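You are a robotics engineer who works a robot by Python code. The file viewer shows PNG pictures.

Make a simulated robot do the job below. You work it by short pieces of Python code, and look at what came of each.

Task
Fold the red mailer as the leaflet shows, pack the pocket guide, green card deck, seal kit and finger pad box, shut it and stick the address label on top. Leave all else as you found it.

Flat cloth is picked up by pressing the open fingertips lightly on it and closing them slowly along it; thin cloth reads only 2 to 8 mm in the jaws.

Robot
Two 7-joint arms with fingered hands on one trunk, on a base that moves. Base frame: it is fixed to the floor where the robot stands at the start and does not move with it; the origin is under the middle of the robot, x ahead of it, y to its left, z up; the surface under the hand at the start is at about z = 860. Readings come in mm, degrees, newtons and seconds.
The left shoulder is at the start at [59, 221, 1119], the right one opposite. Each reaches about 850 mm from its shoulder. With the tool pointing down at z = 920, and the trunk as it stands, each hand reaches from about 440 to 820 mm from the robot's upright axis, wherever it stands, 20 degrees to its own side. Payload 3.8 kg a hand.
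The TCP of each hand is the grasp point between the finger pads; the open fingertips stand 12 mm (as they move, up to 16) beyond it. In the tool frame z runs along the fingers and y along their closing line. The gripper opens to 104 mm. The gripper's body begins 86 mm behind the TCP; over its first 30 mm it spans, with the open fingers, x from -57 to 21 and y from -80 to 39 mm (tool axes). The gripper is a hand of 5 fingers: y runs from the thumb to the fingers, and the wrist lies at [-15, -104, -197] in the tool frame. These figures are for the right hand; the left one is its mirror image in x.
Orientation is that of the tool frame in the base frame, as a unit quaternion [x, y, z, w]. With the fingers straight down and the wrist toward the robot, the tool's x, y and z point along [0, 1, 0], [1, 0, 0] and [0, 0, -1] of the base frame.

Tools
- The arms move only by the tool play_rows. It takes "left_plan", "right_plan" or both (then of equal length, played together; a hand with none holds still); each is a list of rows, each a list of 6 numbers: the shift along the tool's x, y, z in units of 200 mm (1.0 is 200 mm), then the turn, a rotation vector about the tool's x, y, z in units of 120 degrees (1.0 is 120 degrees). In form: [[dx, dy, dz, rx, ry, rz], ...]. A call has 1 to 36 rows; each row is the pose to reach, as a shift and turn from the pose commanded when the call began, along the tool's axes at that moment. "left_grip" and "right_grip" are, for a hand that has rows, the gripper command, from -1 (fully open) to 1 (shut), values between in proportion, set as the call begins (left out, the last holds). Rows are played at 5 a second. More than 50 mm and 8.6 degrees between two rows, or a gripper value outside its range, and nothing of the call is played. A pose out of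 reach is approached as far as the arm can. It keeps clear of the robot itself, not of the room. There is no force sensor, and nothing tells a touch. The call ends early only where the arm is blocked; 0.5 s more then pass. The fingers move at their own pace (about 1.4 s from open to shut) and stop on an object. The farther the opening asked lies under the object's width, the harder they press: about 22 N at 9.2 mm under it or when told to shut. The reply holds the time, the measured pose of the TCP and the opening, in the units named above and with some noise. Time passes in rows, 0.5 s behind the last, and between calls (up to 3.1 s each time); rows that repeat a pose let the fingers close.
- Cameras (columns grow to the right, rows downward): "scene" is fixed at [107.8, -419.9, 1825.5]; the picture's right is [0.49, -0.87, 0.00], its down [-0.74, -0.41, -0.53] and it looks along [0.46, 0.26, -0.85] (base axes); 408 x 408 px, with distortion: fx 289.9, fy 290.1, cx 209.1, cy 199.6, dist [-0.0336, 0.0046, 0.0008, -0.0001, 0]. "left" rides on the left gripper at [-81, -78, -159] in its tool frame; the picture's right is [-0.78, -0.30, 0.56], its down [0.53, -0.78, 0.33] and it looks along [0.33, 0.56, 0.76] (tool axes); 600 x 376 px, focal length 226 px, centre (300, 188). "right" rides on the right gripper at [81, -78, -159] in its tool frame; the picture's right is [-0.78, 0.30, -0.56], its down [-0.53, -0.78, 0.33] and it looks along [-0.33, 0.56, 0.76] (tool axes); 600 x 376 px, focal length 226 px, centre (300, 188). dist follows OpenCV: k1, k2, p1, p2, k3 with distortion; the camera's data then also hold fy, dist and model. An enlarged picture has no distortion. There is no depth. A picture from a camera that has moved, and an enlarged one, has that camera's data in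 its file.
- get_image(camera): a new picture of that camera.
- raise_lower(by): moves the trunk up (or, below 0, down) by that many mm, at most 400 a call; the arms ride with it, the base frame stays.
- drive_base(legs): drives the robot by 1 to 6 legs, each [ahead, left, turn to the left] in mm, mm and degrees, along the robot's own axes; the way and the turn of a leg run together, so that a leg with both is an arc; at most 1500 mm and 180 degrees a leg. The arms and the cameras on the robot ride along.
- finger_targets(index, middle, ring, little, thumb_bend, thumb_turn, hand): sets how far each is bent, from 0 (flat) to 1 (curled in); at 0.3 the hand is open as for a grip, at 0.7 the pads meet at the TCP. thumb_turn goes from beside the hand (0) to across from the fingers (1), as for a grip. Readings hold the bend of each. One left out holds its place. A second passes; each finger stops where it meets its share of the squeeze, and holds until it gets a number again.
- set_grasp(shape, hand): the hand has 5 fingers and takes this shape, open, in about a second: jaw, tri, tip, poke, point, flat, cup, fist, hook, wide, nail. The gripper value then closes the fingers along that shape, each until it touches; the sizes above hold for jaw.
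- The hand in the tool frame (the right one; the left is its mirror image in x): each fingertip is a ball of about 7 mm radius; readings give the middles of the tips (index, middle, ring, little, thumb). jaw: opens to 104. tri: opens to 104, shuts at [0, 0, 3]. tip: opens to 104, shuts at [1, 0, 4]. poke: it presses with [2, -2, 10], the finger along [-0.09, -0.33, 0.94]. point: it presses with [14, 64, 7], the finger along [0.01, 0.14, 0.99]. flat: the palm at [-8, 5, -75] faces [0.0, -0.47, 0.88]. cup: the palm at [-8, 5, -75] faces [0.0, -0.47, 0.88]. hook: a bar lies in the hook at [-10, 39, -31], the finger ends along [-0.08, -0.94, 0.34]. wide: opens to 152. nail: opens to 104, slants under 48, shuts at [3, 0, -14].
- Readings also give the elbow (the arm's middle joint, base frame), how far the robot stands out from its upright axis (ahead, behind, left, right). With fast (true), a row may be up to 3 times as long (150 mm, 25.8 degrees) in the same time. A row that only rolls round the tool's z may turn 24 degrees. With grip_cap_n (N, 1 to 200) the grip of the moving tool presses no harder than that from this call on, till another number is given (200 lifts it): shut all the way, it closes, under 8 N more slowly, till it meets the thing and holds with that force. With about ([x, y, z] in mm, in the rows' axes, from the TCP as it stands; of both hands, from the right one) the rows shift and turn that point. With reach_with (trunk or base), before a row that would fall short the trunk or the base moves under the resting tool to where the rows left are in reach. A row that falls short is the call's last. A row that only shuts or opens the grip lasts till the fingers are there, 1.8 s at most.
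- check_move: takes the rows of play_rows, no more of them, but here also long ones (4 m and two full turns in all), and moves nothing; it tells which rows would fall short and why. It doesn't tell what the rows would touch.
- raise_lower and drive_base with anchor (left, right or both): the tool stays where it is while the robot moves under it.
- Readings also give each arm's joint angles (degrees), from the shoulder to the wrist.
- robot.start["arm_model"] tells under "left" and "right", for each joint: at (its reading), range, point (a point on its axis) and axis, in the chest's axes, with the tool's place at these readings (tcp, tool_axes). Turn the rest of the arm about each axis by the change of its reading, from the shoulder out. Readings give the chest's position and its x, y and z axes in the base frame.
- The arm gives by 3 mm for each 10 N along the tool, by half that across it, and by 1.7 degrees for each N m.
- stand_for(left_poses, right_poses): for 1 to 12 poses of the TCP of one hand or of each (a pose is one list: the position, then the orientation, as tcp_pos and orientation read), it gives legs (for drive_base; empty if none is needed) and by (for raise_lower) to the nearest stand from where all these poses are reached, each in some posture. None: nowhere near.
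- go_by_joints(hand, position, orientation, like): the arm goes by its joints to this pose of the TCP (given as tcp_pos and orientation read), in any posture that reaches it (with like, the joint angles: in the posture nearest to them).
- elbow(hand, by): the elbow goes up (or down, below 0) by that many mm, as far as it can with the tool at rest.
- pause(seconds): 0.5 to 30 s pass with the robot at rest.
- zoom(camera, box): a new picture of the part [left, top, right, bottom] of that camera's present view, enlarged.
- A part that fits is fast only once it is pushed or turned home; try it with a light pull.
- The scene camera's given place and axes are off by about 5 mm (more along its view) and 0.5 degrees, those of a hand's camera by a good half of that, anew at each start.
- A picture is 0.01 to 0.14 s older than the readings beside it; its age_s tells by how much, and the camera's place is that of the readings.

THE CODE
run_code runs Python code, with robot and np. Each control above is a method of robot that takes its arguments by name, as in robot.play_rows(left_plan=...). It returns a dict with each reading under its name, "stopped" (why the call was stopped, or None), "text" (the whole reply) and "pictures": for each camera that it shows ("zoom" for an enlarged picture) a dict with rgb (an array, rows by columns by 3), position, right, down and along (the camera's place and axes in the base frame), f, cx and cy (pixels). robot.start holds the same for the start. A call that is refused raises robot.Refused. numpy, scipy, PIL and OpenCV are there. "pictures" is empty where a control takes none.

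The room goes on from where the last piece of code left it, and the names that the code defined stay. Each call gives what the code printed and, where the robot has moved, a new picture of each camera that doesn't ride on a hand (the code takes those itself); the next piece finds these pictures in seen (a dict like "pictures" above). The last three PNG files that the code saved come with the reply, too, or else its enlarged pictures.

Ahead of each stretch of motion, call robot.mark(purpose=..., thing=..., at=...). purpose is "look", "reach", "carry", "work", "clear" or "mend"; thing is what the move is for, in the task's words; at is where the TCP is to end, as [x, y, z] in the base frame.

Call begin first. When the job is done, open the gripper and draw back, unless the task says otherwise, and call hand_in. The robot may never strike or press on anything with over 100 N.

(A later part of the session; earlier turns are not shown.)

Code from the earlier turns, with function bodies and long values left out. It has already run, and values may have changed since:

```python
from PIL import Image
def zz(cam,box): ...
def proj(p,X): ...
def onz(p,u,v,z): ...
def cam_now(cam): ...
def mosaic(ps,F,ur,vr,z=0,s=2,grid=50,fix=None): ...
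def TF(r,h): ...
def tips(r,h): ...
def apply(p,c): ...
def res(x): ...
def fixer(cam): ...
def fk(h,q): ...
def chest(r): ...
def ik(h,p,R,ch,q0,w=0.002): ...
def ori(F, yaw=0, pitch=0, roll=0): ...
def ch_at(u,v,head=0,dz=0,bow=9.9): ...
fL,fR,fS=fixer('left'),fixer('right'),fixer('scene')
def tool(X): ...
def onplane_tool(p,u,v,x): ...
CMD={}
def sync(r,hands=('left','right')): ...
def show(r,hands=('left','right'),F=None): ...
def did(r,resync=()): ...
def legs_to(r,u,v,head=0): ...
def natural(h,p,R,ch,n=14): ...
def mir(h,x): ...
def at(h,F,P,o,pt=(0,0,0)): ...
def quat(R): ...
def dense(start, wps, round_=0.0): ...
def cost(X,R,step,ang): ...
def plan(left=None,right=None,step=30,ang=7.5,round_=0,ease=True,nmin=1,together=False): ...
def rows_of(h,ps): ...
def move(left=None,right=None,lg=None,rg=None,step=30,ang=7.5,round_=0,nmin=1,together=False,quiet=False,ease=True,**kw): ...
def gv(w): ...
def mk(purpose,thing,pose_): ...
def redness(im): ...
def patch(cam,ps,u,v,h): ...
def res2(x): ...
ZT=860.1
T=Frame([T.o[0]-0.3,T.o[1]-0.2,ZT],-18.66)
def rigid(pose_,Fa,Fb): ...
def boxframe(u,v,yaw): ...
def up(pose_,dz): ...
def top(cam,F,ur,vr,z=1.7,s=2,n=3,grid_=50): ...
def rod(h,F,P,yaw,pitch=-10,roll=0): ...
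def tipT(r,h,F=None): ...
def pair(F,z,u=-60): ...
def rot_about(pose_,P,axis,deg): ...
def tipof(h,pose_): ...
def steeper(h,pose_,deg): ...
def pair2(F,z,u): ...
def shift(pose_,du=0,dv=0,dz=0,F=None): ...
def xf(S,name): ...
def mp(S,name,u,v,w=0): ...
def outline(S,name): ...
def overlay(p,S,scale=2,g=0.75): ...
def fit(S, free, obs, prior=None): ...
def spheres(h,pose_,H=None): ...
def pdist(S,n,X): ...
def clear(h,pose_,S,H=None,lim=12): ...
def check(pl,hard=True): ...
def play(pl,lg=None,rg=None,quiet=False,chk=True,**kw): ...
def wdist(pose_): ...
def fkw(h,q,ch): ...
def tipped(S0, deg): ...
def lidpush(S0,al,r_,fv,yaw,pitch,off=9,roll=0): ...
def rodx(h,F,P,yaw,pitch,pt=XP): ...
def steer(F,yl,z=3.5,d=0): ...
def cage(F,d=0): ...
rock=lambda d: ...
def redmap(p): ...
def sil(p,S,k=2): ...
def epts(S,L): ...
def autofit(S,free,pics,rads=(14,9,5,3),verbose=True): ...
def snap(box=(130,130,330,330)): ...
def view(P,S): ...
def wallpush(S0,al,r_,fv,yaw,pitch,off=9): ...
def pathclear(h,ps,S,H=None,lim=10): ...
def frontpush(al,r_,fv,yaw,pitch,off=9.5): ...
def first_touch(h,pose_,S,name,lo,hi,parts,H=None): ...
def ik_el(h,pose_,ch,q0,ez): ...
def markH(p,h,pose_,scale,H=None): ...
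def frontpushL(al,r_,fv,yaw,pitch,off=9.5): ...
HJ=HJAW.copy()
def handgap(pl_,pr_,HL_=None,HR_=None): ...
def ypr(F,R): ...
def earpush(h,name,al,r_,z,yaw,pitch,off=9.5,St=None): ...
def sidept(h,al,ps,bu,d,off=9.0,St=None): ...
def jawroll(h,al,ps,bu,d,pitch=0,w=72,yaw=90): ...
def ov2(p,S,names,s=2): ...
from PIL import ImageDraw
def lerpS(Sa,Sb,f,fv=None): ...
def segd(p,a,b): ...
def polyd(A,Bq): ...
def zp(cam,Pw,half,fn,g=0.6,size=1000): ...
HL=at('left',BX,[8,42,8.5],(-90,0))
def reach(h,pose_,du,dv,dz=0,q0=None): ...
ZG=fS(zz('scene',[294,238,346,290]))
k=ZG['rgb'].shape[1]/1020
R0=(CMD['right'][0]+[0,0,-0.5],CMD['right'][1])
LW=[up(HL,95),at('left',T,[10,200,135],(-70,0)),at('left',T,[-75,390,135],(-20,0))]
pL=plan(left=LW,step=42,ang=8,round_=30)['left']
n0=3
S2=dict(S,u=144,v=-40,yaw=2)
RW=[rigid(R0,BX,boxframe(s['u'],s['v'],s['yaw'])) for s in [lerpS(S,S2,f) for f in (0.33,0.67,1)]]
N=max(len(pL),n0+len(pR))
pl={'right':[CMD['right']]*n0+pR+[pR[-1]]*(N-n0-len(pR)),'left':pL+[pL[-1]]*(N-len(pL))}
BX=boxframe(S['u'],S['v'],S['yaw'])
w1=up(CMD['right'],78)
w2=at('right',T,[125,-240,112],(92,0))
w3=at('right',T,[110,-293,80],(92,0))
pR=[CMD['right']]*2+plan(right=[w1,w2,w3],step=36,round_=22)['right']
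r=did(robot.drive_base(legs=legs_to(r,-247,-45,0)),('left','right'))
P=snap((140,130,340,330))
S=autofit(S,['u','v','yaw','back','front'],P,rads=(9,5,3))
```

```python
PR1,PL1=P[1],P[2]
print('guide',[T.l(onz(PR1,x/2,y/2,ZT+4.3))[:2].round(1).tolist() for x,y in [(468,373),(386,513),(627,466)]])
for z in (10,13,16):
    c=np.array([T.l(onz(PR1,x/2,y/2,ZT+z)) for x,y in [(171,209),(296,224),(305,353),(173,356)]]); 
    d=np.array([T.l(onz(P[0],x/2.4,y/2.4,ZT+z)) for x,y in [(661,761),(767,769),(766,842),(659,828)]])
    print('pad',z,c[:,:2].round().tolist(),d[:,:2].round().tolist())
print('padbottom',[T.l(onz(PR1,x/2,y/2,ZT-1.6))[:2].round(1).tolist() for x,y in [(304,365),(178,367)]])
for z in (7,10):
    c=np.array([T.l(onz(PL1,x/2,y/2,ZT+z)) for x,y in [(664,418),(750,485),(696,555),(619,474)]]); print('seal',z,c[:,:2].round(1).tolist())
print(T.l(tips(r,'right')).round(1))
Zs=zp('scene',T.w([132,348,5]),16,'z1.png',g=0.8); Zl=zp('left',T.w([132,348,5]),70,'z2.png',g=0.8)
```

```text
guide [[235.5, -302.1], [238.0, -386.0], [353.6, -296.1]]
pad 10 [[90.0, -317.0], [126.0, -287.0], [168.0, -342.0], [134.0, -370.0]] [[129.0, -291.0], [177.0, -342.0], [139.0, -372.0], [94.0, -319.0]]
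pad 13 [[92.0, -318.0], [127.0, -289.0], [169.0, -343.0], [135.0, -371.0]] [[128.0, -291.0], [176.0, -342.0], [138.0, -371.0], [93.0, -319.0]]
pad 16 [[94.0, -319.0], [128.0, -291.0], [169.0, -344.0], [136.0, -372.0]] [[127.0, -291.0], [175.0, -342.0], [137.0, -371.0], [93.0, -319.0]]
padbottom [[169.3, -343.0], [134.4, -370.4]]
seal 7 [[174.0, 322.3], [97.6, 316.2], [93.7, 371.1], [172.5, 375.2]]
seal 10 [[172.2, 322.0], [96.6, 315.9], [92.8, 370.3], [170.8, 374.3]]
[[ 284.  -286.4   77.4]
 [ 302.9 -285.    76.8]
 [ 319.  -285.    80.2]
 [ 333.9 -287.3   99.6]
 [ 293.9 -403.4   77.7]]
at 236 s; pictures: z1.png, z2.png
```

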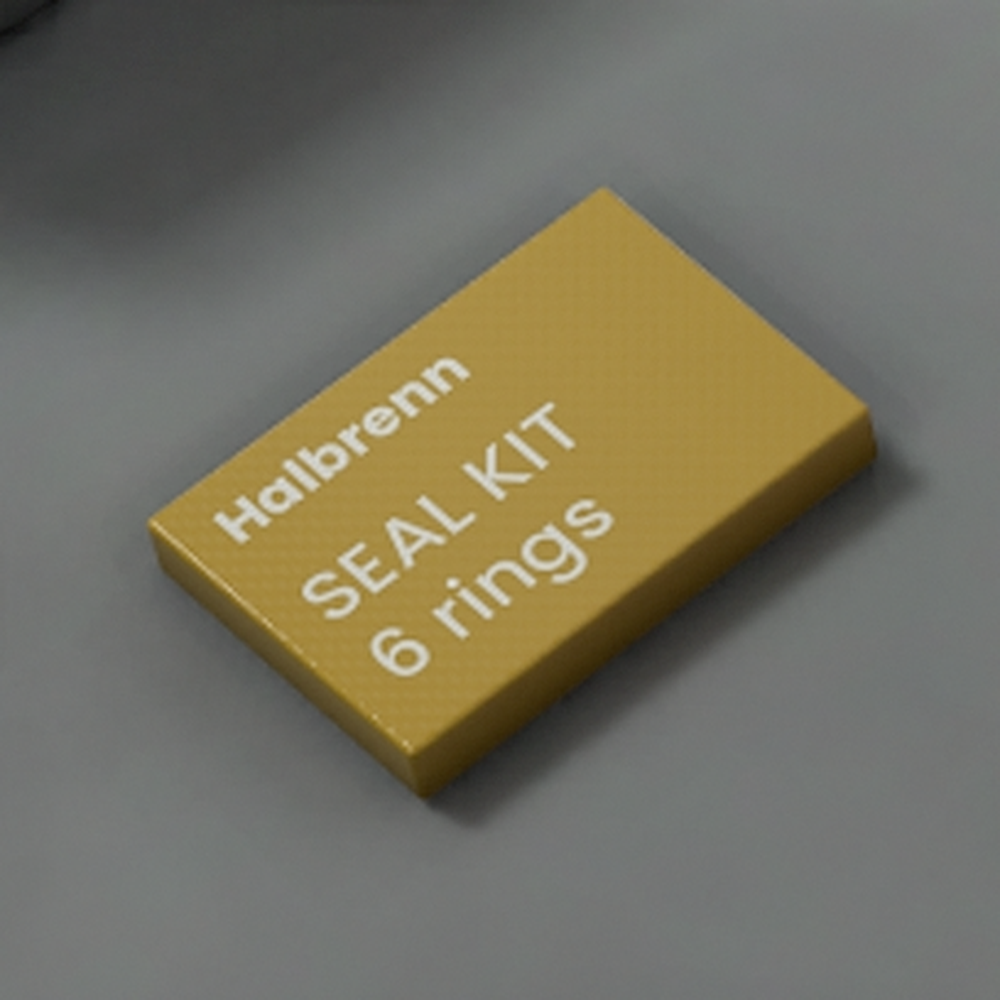

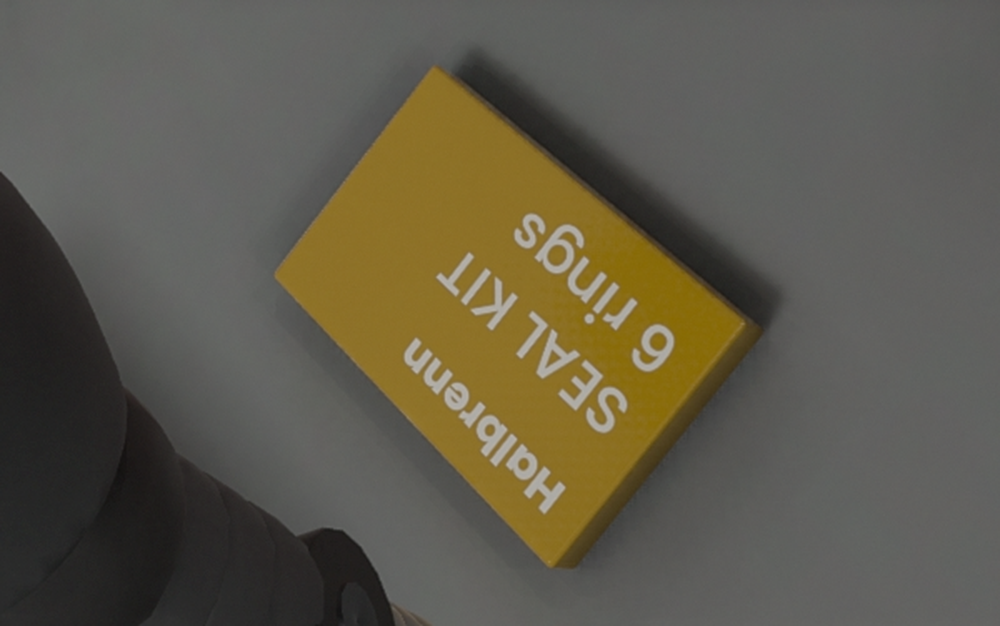

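```python
G=at('right',T,[294,-342,10.3],(92.3,0.6))
mk('reach','pocket guide',G)
r=move(right=[up(G,25),G],step=22,quiet=True,round_=10); show(r,('right',)); print(T.l(tips(r,'right')).round(1))
r=play({'right':[G]},rg=1,grip_cap_n=12,quiet=True); show(r,('right',)); print(r['right_bend'],T.l(tips(r,'right')).round(1))
p=fR(cam_now('right')); Image.fromarray(p['rgb']).resize((1200,752)).save('z1.png'); Z=zp('scene',T.w([296,-342,10]),35,'z2.png',g=0.8)
```

```text
t 237.2 stopped None
right tcp [ 294.2 -341.    10.6] lag [0.2 1.  0.3] rot [ 0.4 -0.3  0. ] w 102.9 q [ 55.  36. -42.  46.  91. -88. -96.]
[[ 285.4 -282.7    8.6]
 [ 302.9 -281.5    8.5]
 [ 320.3 -281.    11.6]
 [ 335.1 -283.5   31. ]
 [ 296.1 -399.5    7.1]]
t 237.9 stopped None
right tcp [ 295.6 -340.3    9.6] lag [ 1.6  1.7 -0.7] rot [ 0.3 -0.3  0. ] w 89.3 q [ 55.  36. -42.  46.  91. -88. -96.]
[0.37, 0.33, 0.37, 0.35, 0.37, 0.98] [[ 287.6 -291.6    6.8]
 [ 304.7 -284.8    7.1]
 [ 322.1 -288.4   10. ]
 [ 335.5 -285.9   27.4]
 [ 297.8 -394.2    7.1]]
at 238 s; pictures: scene, z1.png, z2.png
```

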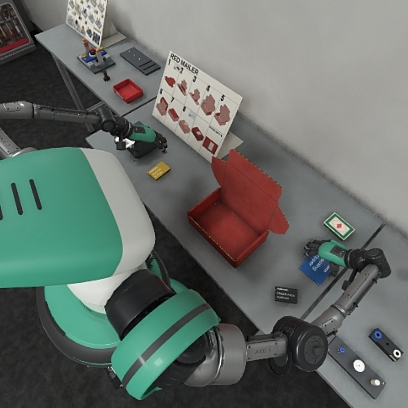

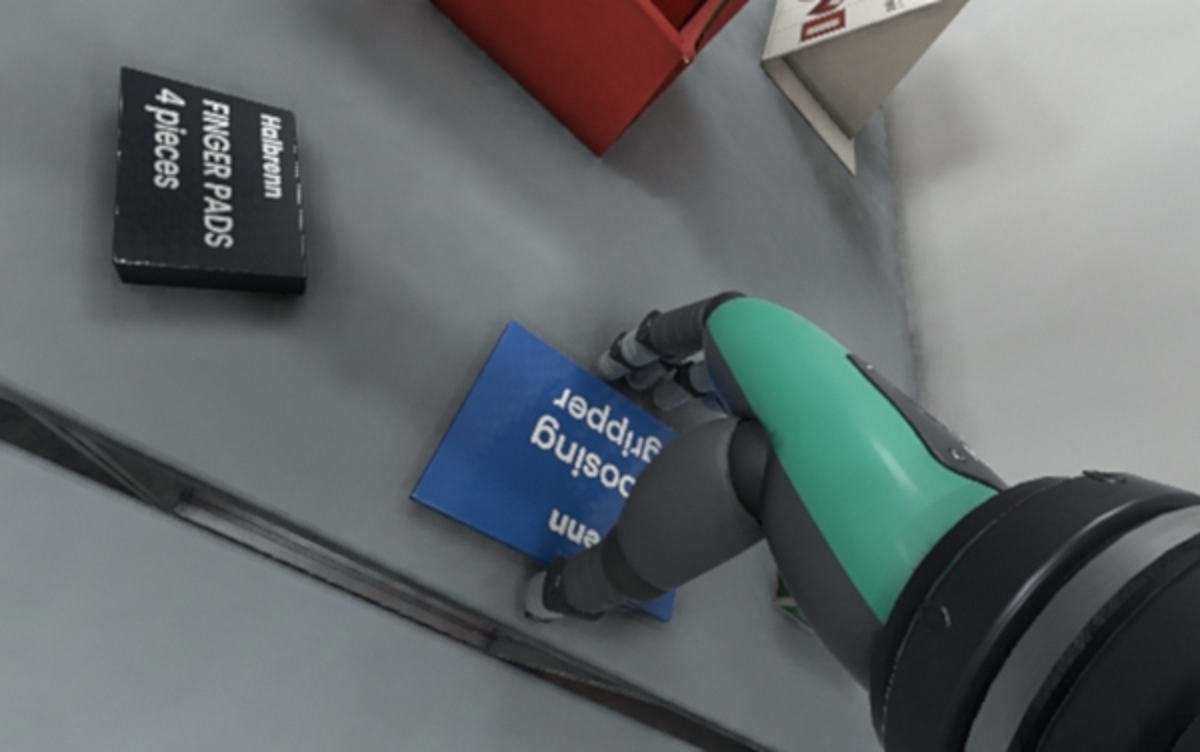

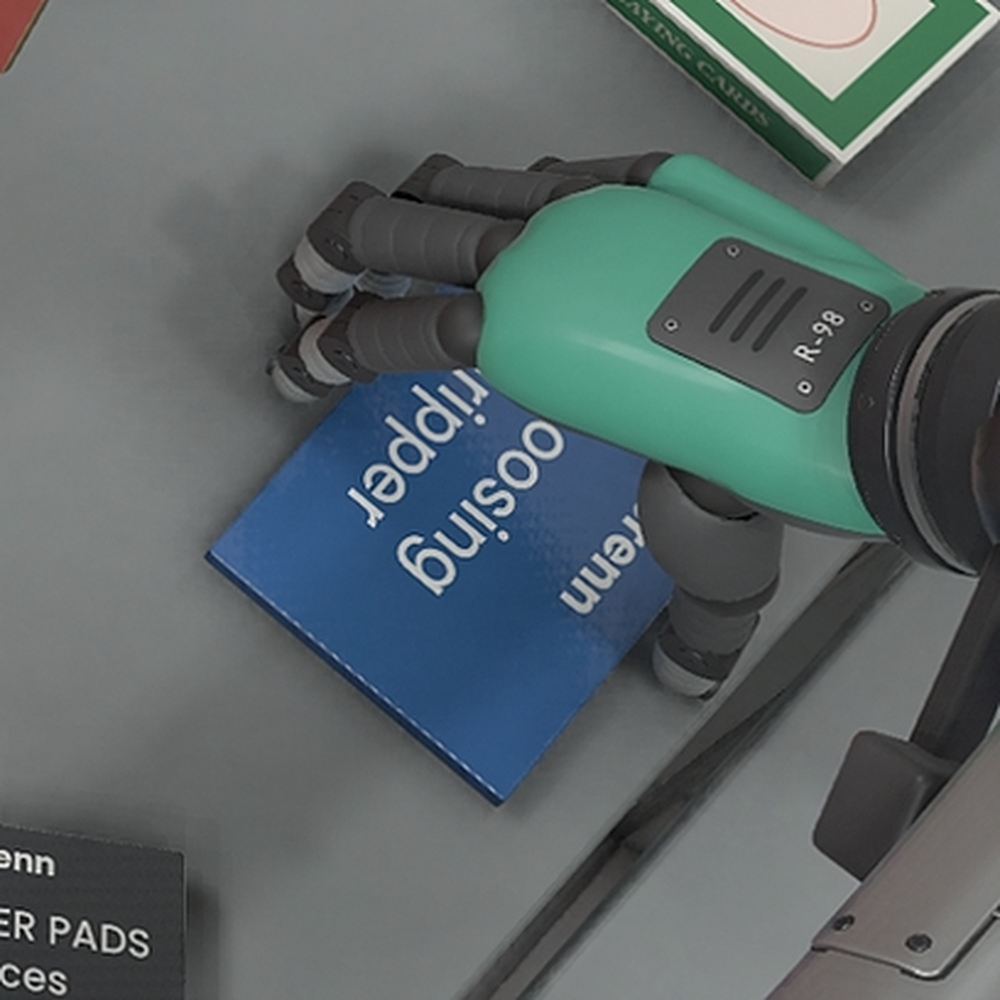

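```python
G2=up(G,-0.8)
r=play({'right':[G2,G2]},quiet=True); show(r,('right',)); print(r['right_bend'],T.l(tips(r,'right')).round(1))
```

```text
t 238.9 stopped None
right tcp [ 296.9 -340.1   10.4] lag [2.9 1.9 0.9] rot [ 0.3 -0.3  0. ] w 82.1 q [ 55.  36. -42.  46.  91. -88. -96.]
[0.39, 0.4, 0.42, 0.47, 0.38, 0.98] [[ 288.5 -291.4    7.4]
 [ 306.2 -293.3    7.6]
 [ 322.4 -295.3   11. ]
 [ 337.5 -299.4   22.9]
 [ 299.3 -390.7    6.6]]
at 239 s; pictures: scene
```

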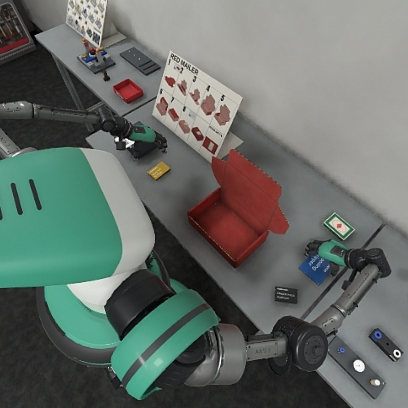

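```python
mk('carry','pocket guide',up(G,35))
r=move(right=[up(G,35)],step=10,quiet=True); show(r,('right',)); print(r['right_bend'],T.l(tips(r,'right')).round(1))
p=fR(cam_now('right')); Image.fromarray(p['rgb']).resize((1200,752)).save('z1.png'); Z=zp('scene',T.w([296,-342,30]),35,'z2.png',g=0.8)
```

```text
t 240.4 stopped None
right tcp [ 296.  -341.7   44.7] lag [ 2.   0.3 -0.6] rot [ 0.  -0.1  0. ] w 45.4 q [ 56.  38. -41.  52.  91. -90. -91.]
[0.54, 0.52, 0.52, 0.53, 0.52, 1.0] [[ 289.5 -313.1   41. ]
 [ 306.  -311.8   40.9]
 [ 322.8 -309.4   45.1]
 [ 337.6 -307.9   56.9]
 [ 296.6 -369.8   41. ]]
at 241 s; pictures: scene, z1.png, z2.png
```

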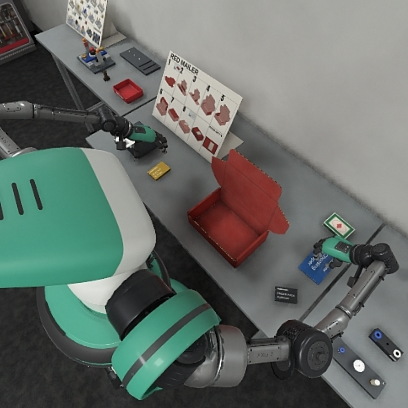

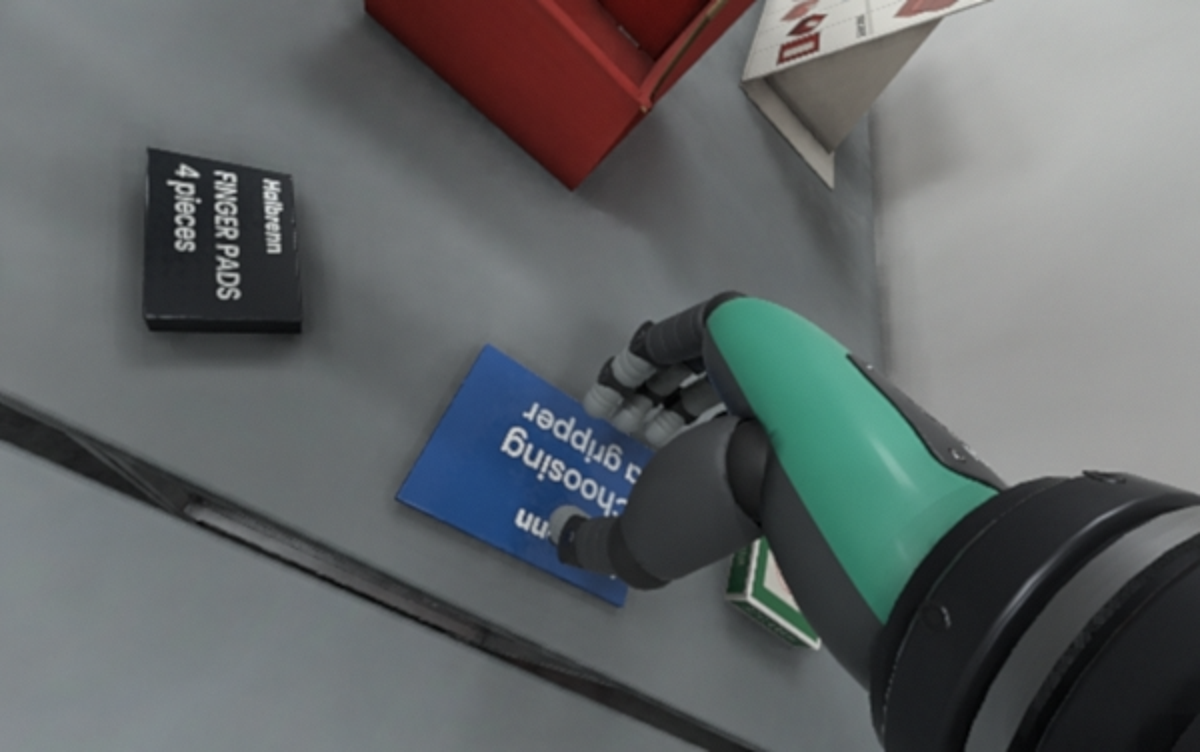

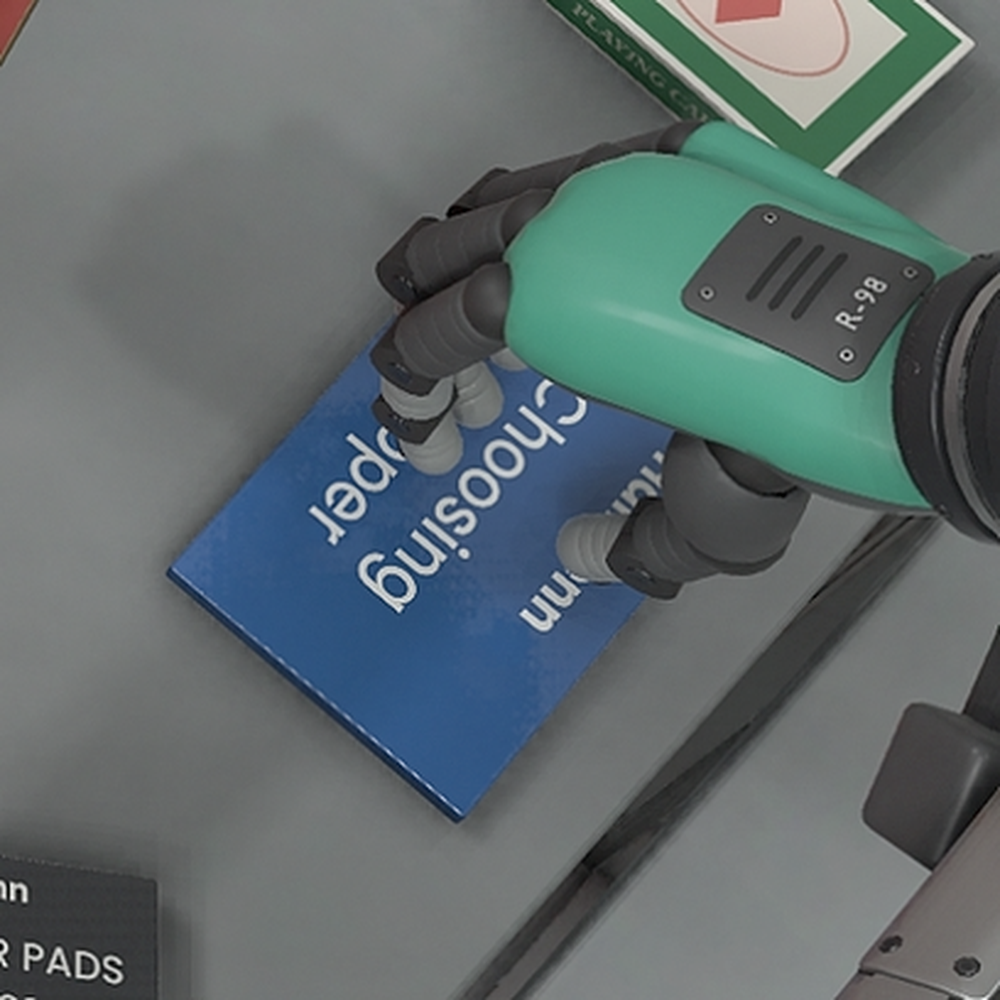

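```python
print('guide',[T.l(onz(p,x/2,y/2,ZT+4.3))[:2].round(1).tolist() for x,y in [(487,346),(397,498),(623,606)]])
Za=zp('right',tips(r,'right')[0],32,'z1.png',g=0.7); Zb=zp('right',tips(r,'right')[4],32,'z2.png',g=0.7)
Zc=zp('right',T.w([238,-384,2]),22,'z3.png',g=0.7)
print(robot.get_image(camera='right')['text'][:900])
```

```text
guide [[234.5, -300.1], [237.1, -383.6], [357.0, -379.0]]
taken
at 242 s; pictures: z1.png, z2.png, z3.png
```

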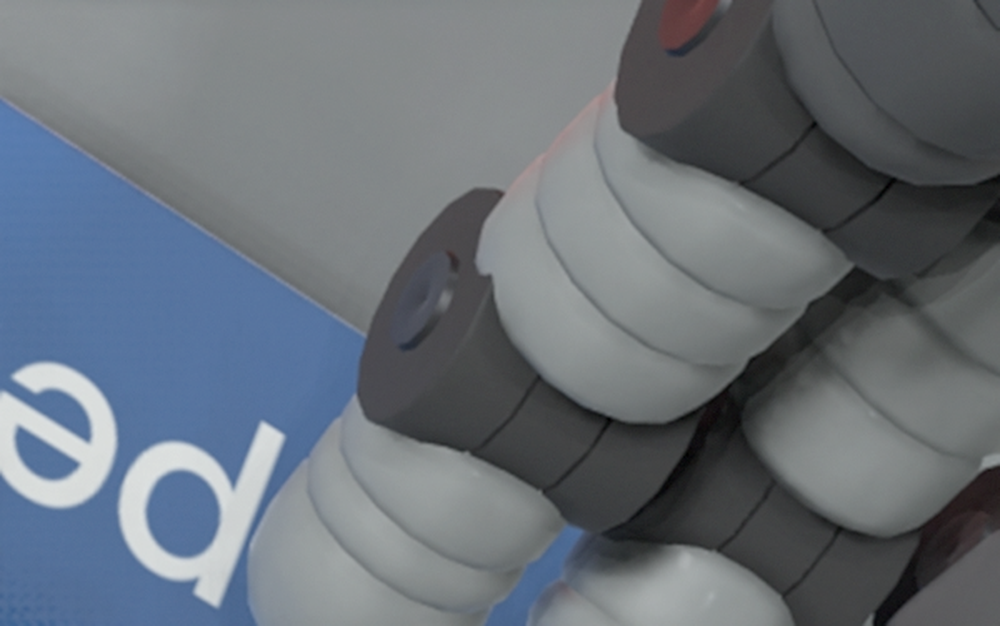

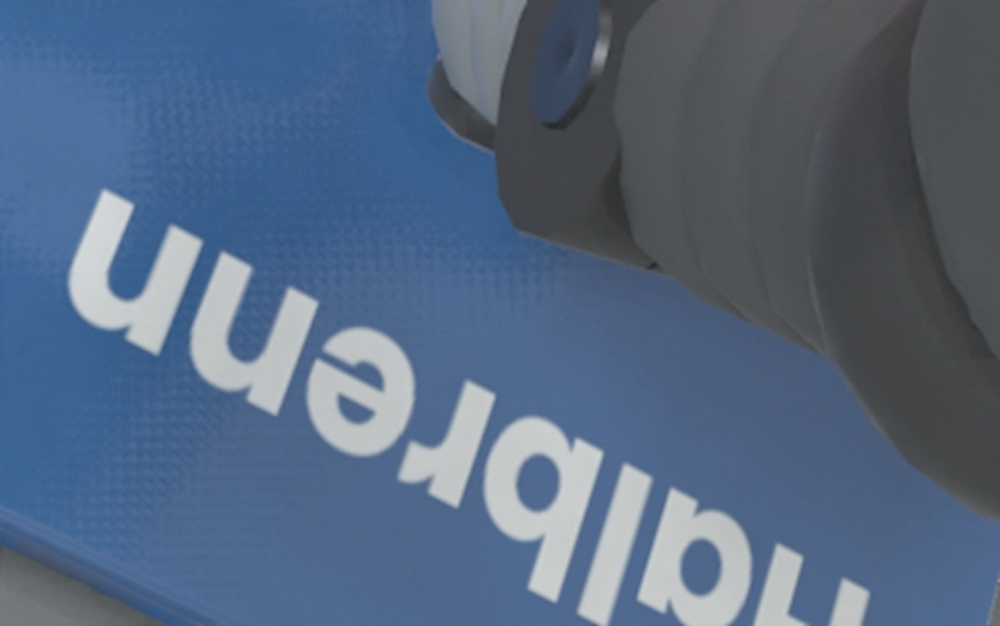

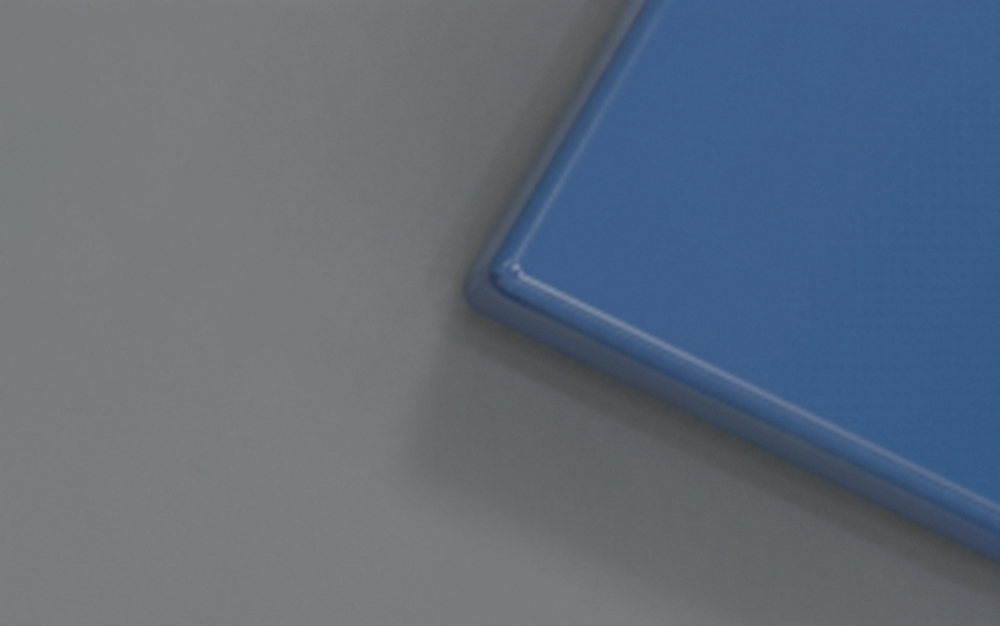

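```python
def tipview(cam,h,i,fn,half=22,rr=None):
    rr=rr or r; c=tips(rr,h)[i]; Z=zp(cam,c,half,fn,g=0.7); im=Image.open(fn).convert('RGB'); d=ImageDraw.Draw(im); k=im.size[0]/Z['rgb'].shape[1]
    R=TF(rr,h)[1]; a=np.linspace(0,2*np.pi,40)
    for rad,col in ((7,(0,255,255)),(10,(255,255,0))):
        q=proj(Z,c+rad*(np.cos(a)[:,None]*R[:,1]+np.sin(a)[:,None]*R[:,2]))*k; d.line([tuple(x) for x in q],fill=col)
    q=proj(Z,np.array([c,c+10*R[:,2]]))*k; d.line([tuple(x) for x in q],fill=(255,0,0))
    im.save(fn)
tipview('left','left',4,'z1.png',30); tipview('left','left',0,'z2.png',24); tipview('scene','left',0,'z3.png',8)
print(r['left_fingertips'])
```

```text
[[-5.6, 53.6, 5.2], [11.2, 55.2, 4.7], [25.8, 55.5, 0.5], [44.2, 52.6, -15.3], [0.0, -56.4, 3.3]]
at 242 s; pictures: z1.png, z2.png, z3.png
```

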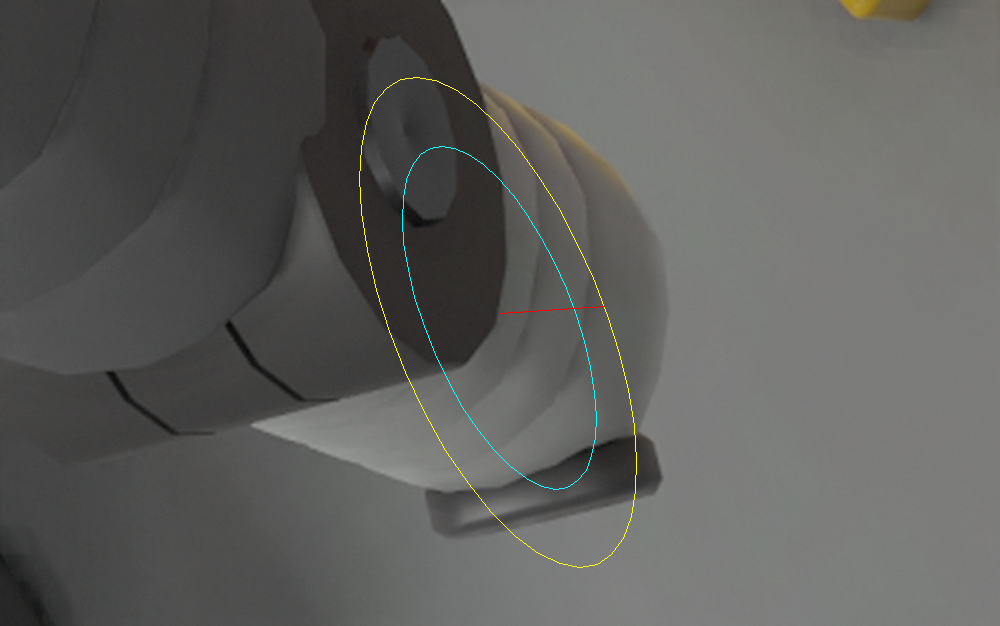

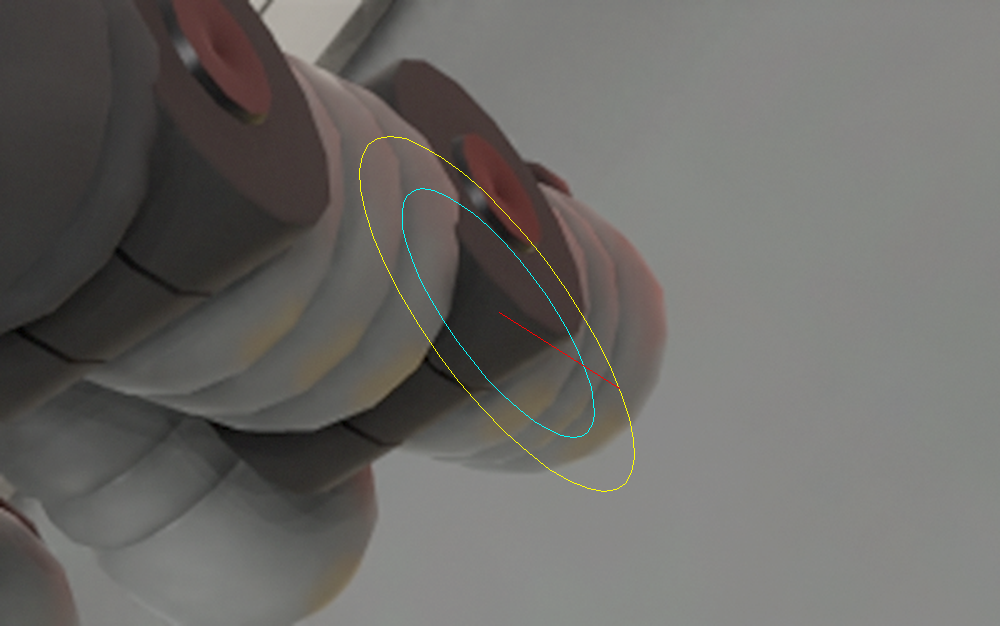

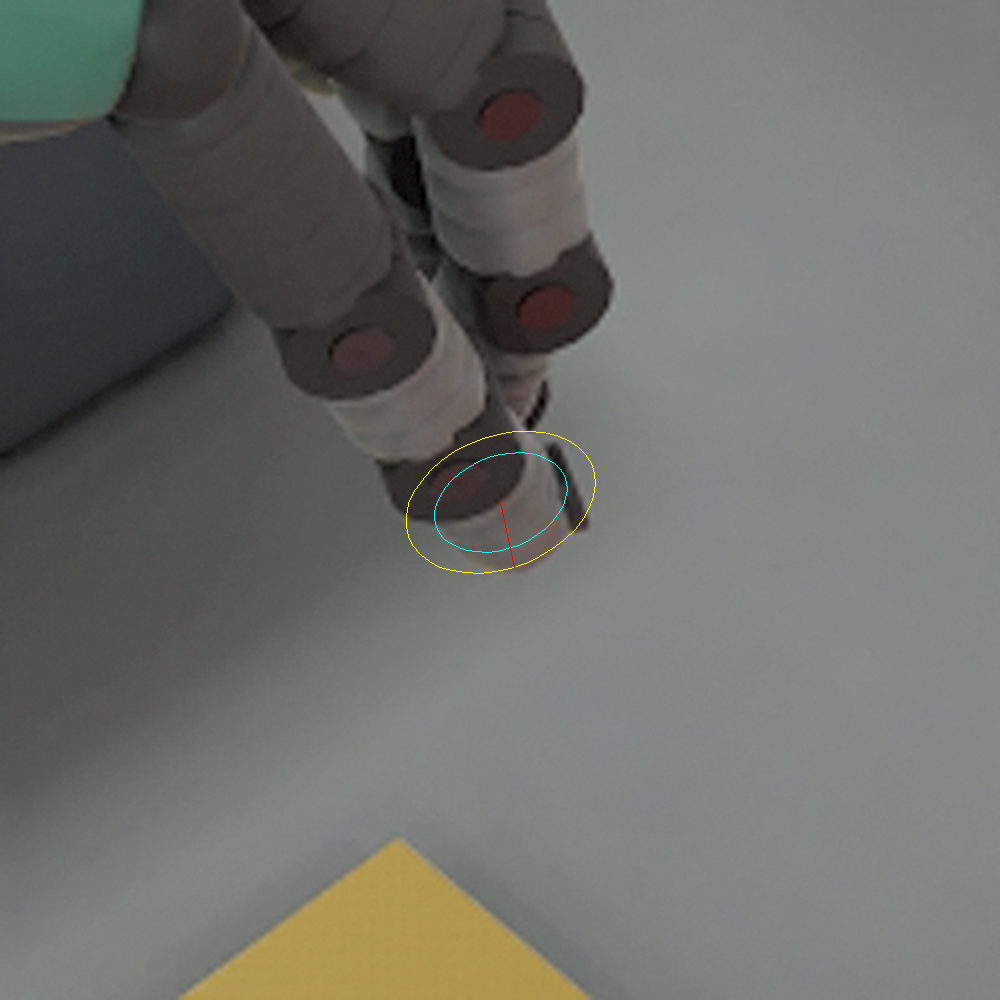

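```python
G=at('right',T,[294.5,-340.5,9.3],(92.2,0.3))
mk('mend','pocket guide',G)
r=did(robot.set_grasp(shape='tri',hand='right')); print(r['right_bend'],r['right_fingertips'])
r=move(right=[up(G,12),G],step=11,rg=gv(96),quiet=True); show(r,('right',)); print(r['right_bend'],T.l(tips(r,'right')).round(1))
```

```text
[0.33, 0.32, 0.93, 0.93, 0.35, 0.98] [[9.4, 56.0, 4.6], [-8.7, 56.1, 4.7], [-23.7, -9.9, -51.7], [-35.5, -9.6, -56.9], [0.0, -56.8, 2.3]]
t 244.2 stopped None
right tcp [ 295.7 -340.5   11.4] lag [ 1.2 -0.   2.1] rot [0.2 0.1 0. ] w 92.9 q [ 56.  35. -41.  45.  90. -88. -96.]
[0.34, 0.33, 0.95, 0.96, 0.35, 0.98] [[ 286.3 -285.6    8.2]
 [ 301.8 -285.6    7.6]
 [ 319.9 -347.2   66.1]
 [ 332.6 -348.3   73.5]
 [ 297.2 -396.3    8.2]]
at 244 s; pictures: scene
```

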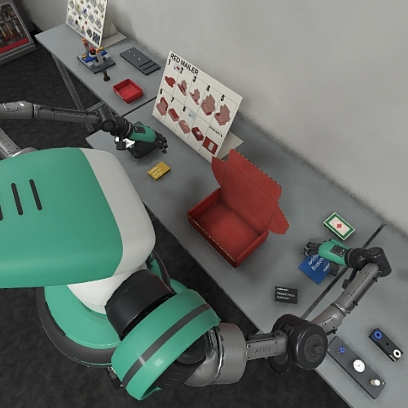

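```python
G=up(G,0.7)
r=play({'right':[G]*5},rg=1,grip_cap_n=16,quiet=True); show(r,('right',)); print(r['right_bend'],T.l(tips(r,'right')).round(1)[[0,1,4]])
Z=zp('right',tips(r,'right')[0],26,'z1.png',g=0.7); Z=zp('right',tips(r,'right')[4],36,'z2.png',g=0.7); Z=zp('scene',tips(r,'right')[0],9,'z3.png',g=0.7)
```

```text
t 245.7 stopped None
right tcp [ 296.3 -339.8   12.4] lag [1.8 0.7 2.4] rot [0.  0.1 0.1] w 76.9 q [ 56.  36. -41.  46.  90. -88. -95.]
[0.39, 0.39, 0.97, 0.98, 0.42, 0.99] [[ 286.7 -292.6    8.8]
 [ 303.2 -291.5    8.8]
 [ 297.8 -384.8    8.8]]
at 246 s; pictures: scene, z1.png, z2.png, z3.png
```

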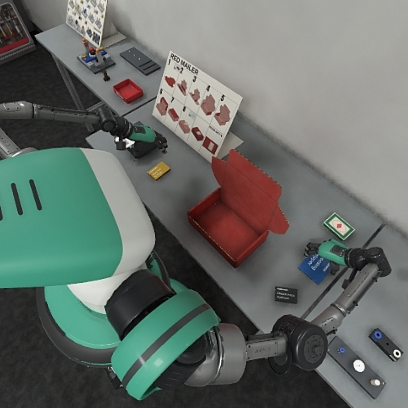

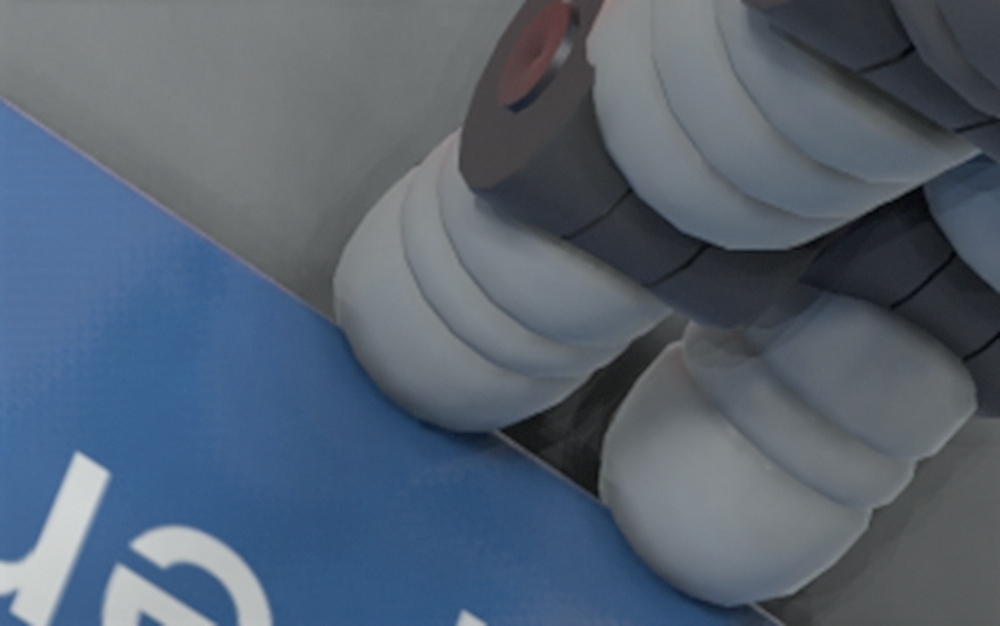

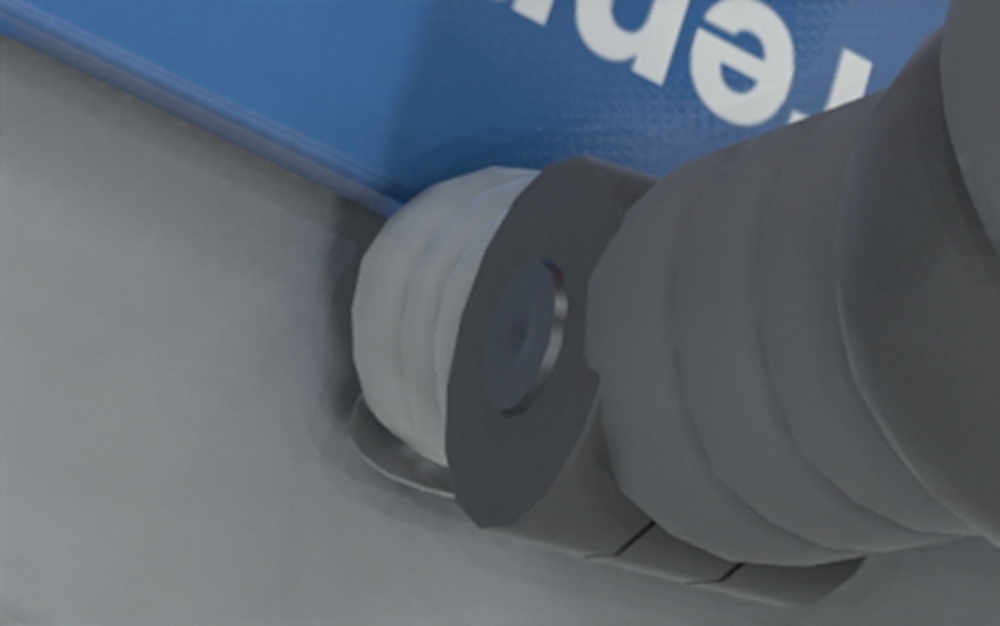

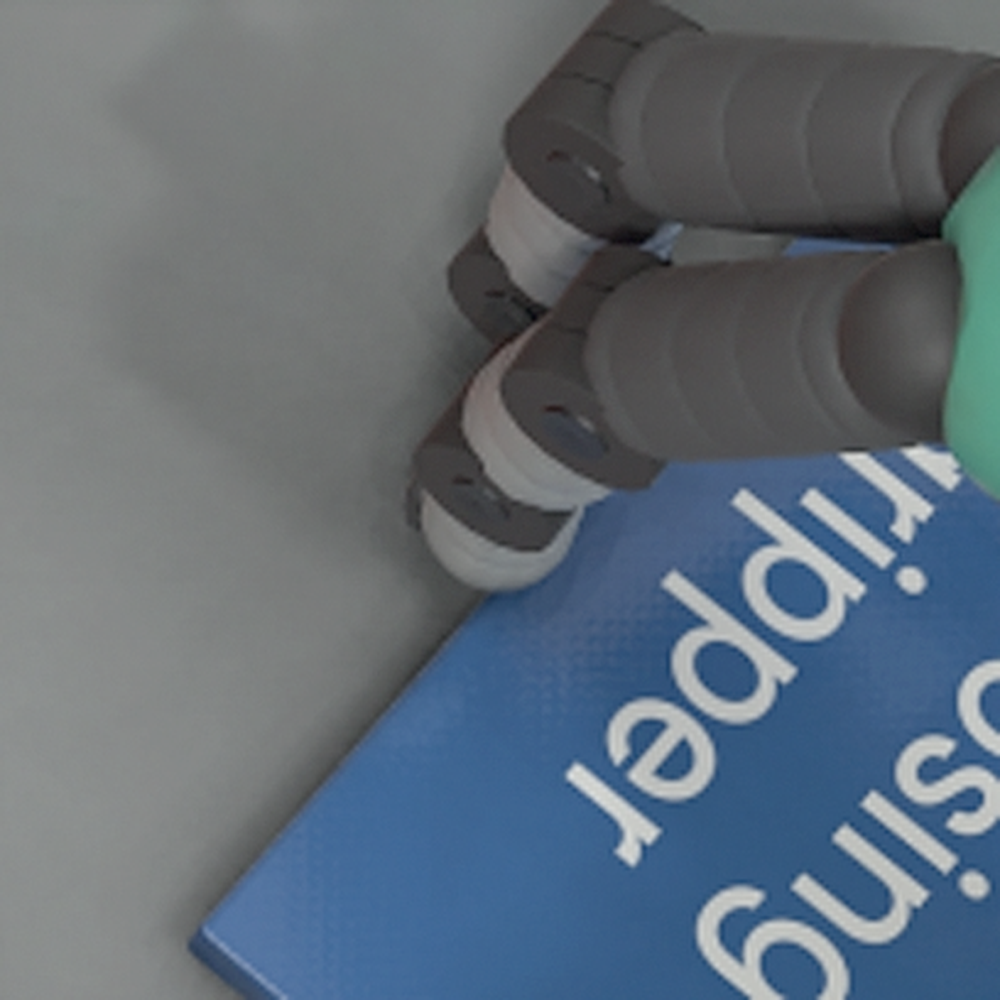

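```python
zG=T.l(G[0])[2]
SW=[at('right',T,[292,-300,zG],(91.5,0.3)),at('right',T,[272,-226,zG],(90,0.3)),at('right',T,[225,-226,zG],(90,0.3))]
pl=plan(right=SW,step=22,round_=25)
print(len(pl['right']),pathclear('right',pl['right']+[at('right',T,[u_,-226,zG],(90,0.3)) for u_ in (180,130,80)],S,HJ,lim=14))
mk('carry','pocket guide',SW[-1])
r=play(pl,quiet=True); show(r,('right',)); print(r['right_bend'],T.l(tips(r,'right')).round(1)[[0,1,4]])
p=fR(cam_now('right')); Image.fromarray(p['rgb']).resize((1200,752)).save('z1.png'); Z=zp('scene',T.w([190,-240,20]),45,'z2.png',g=0.8)
```

```text
9 {'table': (-1.2, 17, 0), 'flapR': (9.2, 21, 7), 'back': (13.0, 7, 8), 'earBR': (12.7, 2, 7), 'sideR': (10.0, 2, 11), 'earFR': (12.1, 2, 11), 'front': (12.4, 2, 11)}
t 247.9 stopped None
right tcp [ 228.5 -226.4   12.9] lag [ 3.5 -0.4  2.9] rot [-0.1 -0.5 -0.1] w 81.4 q [ 40.  43. -42.  84.  88. -76. -69.]
[0.39, 0.39, 0.98, 0.99, 0.39, 0.99] [[ 221.  -178.9    9.1]
 [ 237.5 -178.4    9.3]
 [ 229.3 -272.5   10.9]]
at 248 s; pictures: scene, z1.png, z2.png
```

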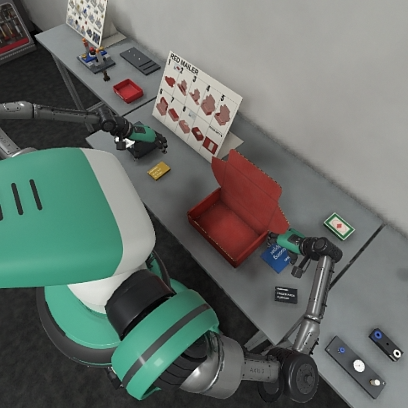

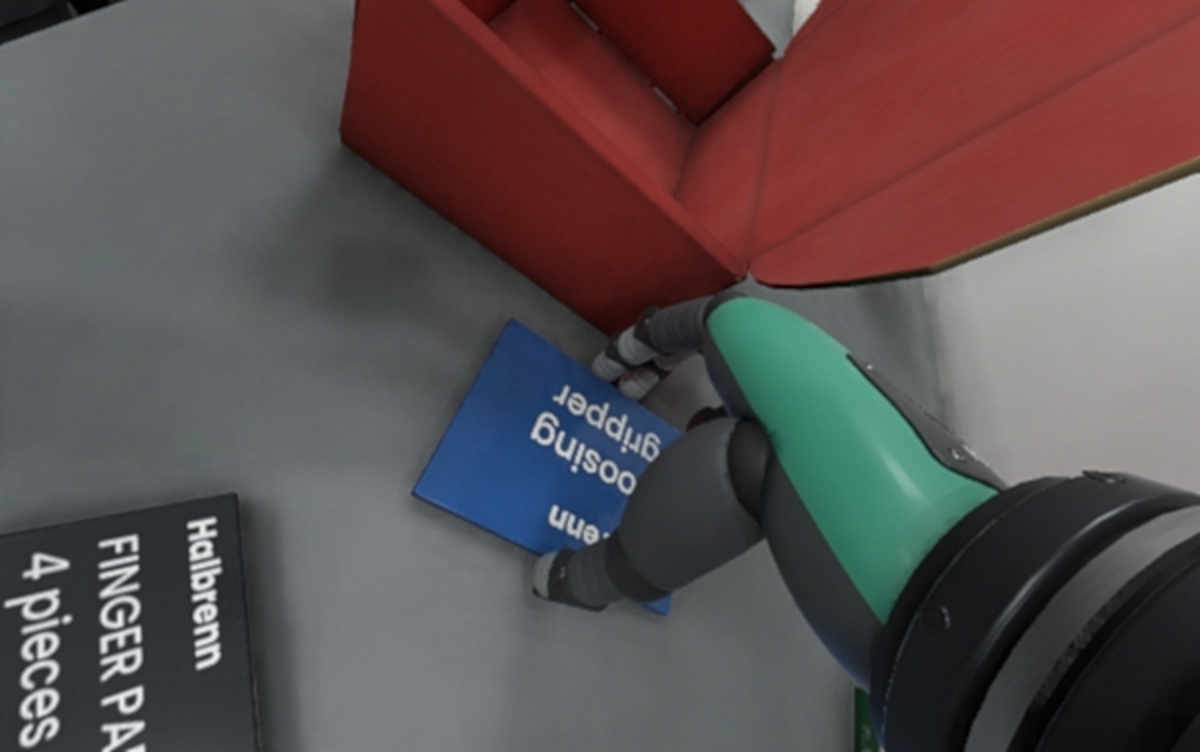

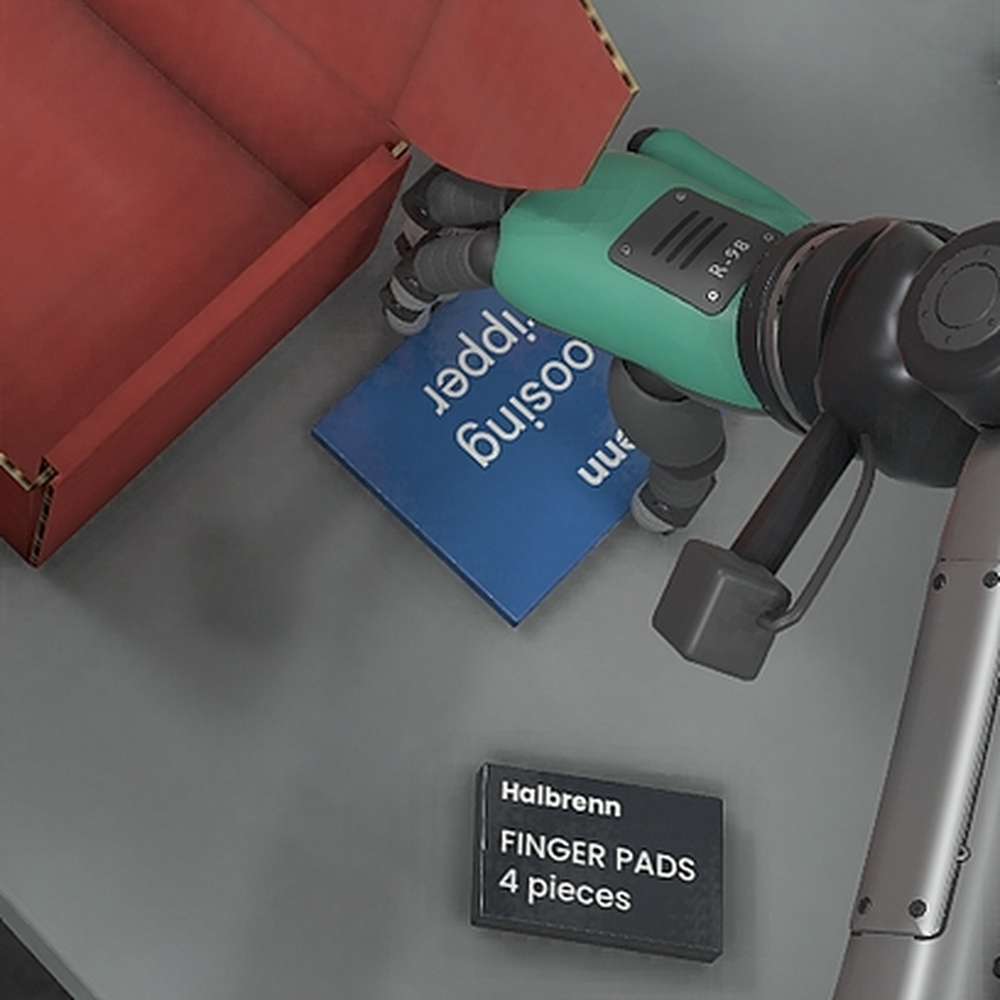

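```python
E=at('right',T,[11,-226,zG],(90,0.3))
mk('carry','pocket guide',E)
r=move(right=[E],step=24,quiet=True,grip_cap_n=10); show(r,('right',)); print(r['right_bend'],T.l(tips(r,'right')).round(1)[[0,1,4]])
p=fR(cam_now('right')); Image.fromarray(p['rgb']).resize((1200,752)).save('z1.png'); Z=zp('scene',T.w([60,-240,20]),45,'z2.png',g=0.8)
im=mosaic([p],T,(-90,130),(-340,-120),z=4.3,s=4,grid=20); im.save('z3.png')
```

```text
t 250.3 stopped None
right tcp [  14.2 -225.    11.3] lag [3.2 1.  1.3] rot [ 0.1 -0.5 -0.1] w 78.5 q [  7.  80. -38. 131.  92. -47. -58.]
[0.39, 0.38, 0.99, 0.99, 0.4, 0.99] [[   6.7 -177.5    7.7]
 [  23.2 -177.     7.8]
 [  14.9 -271.1    9.2]]
at 250 s; pictures: scene, z1.png, z2.png, z3.png
```

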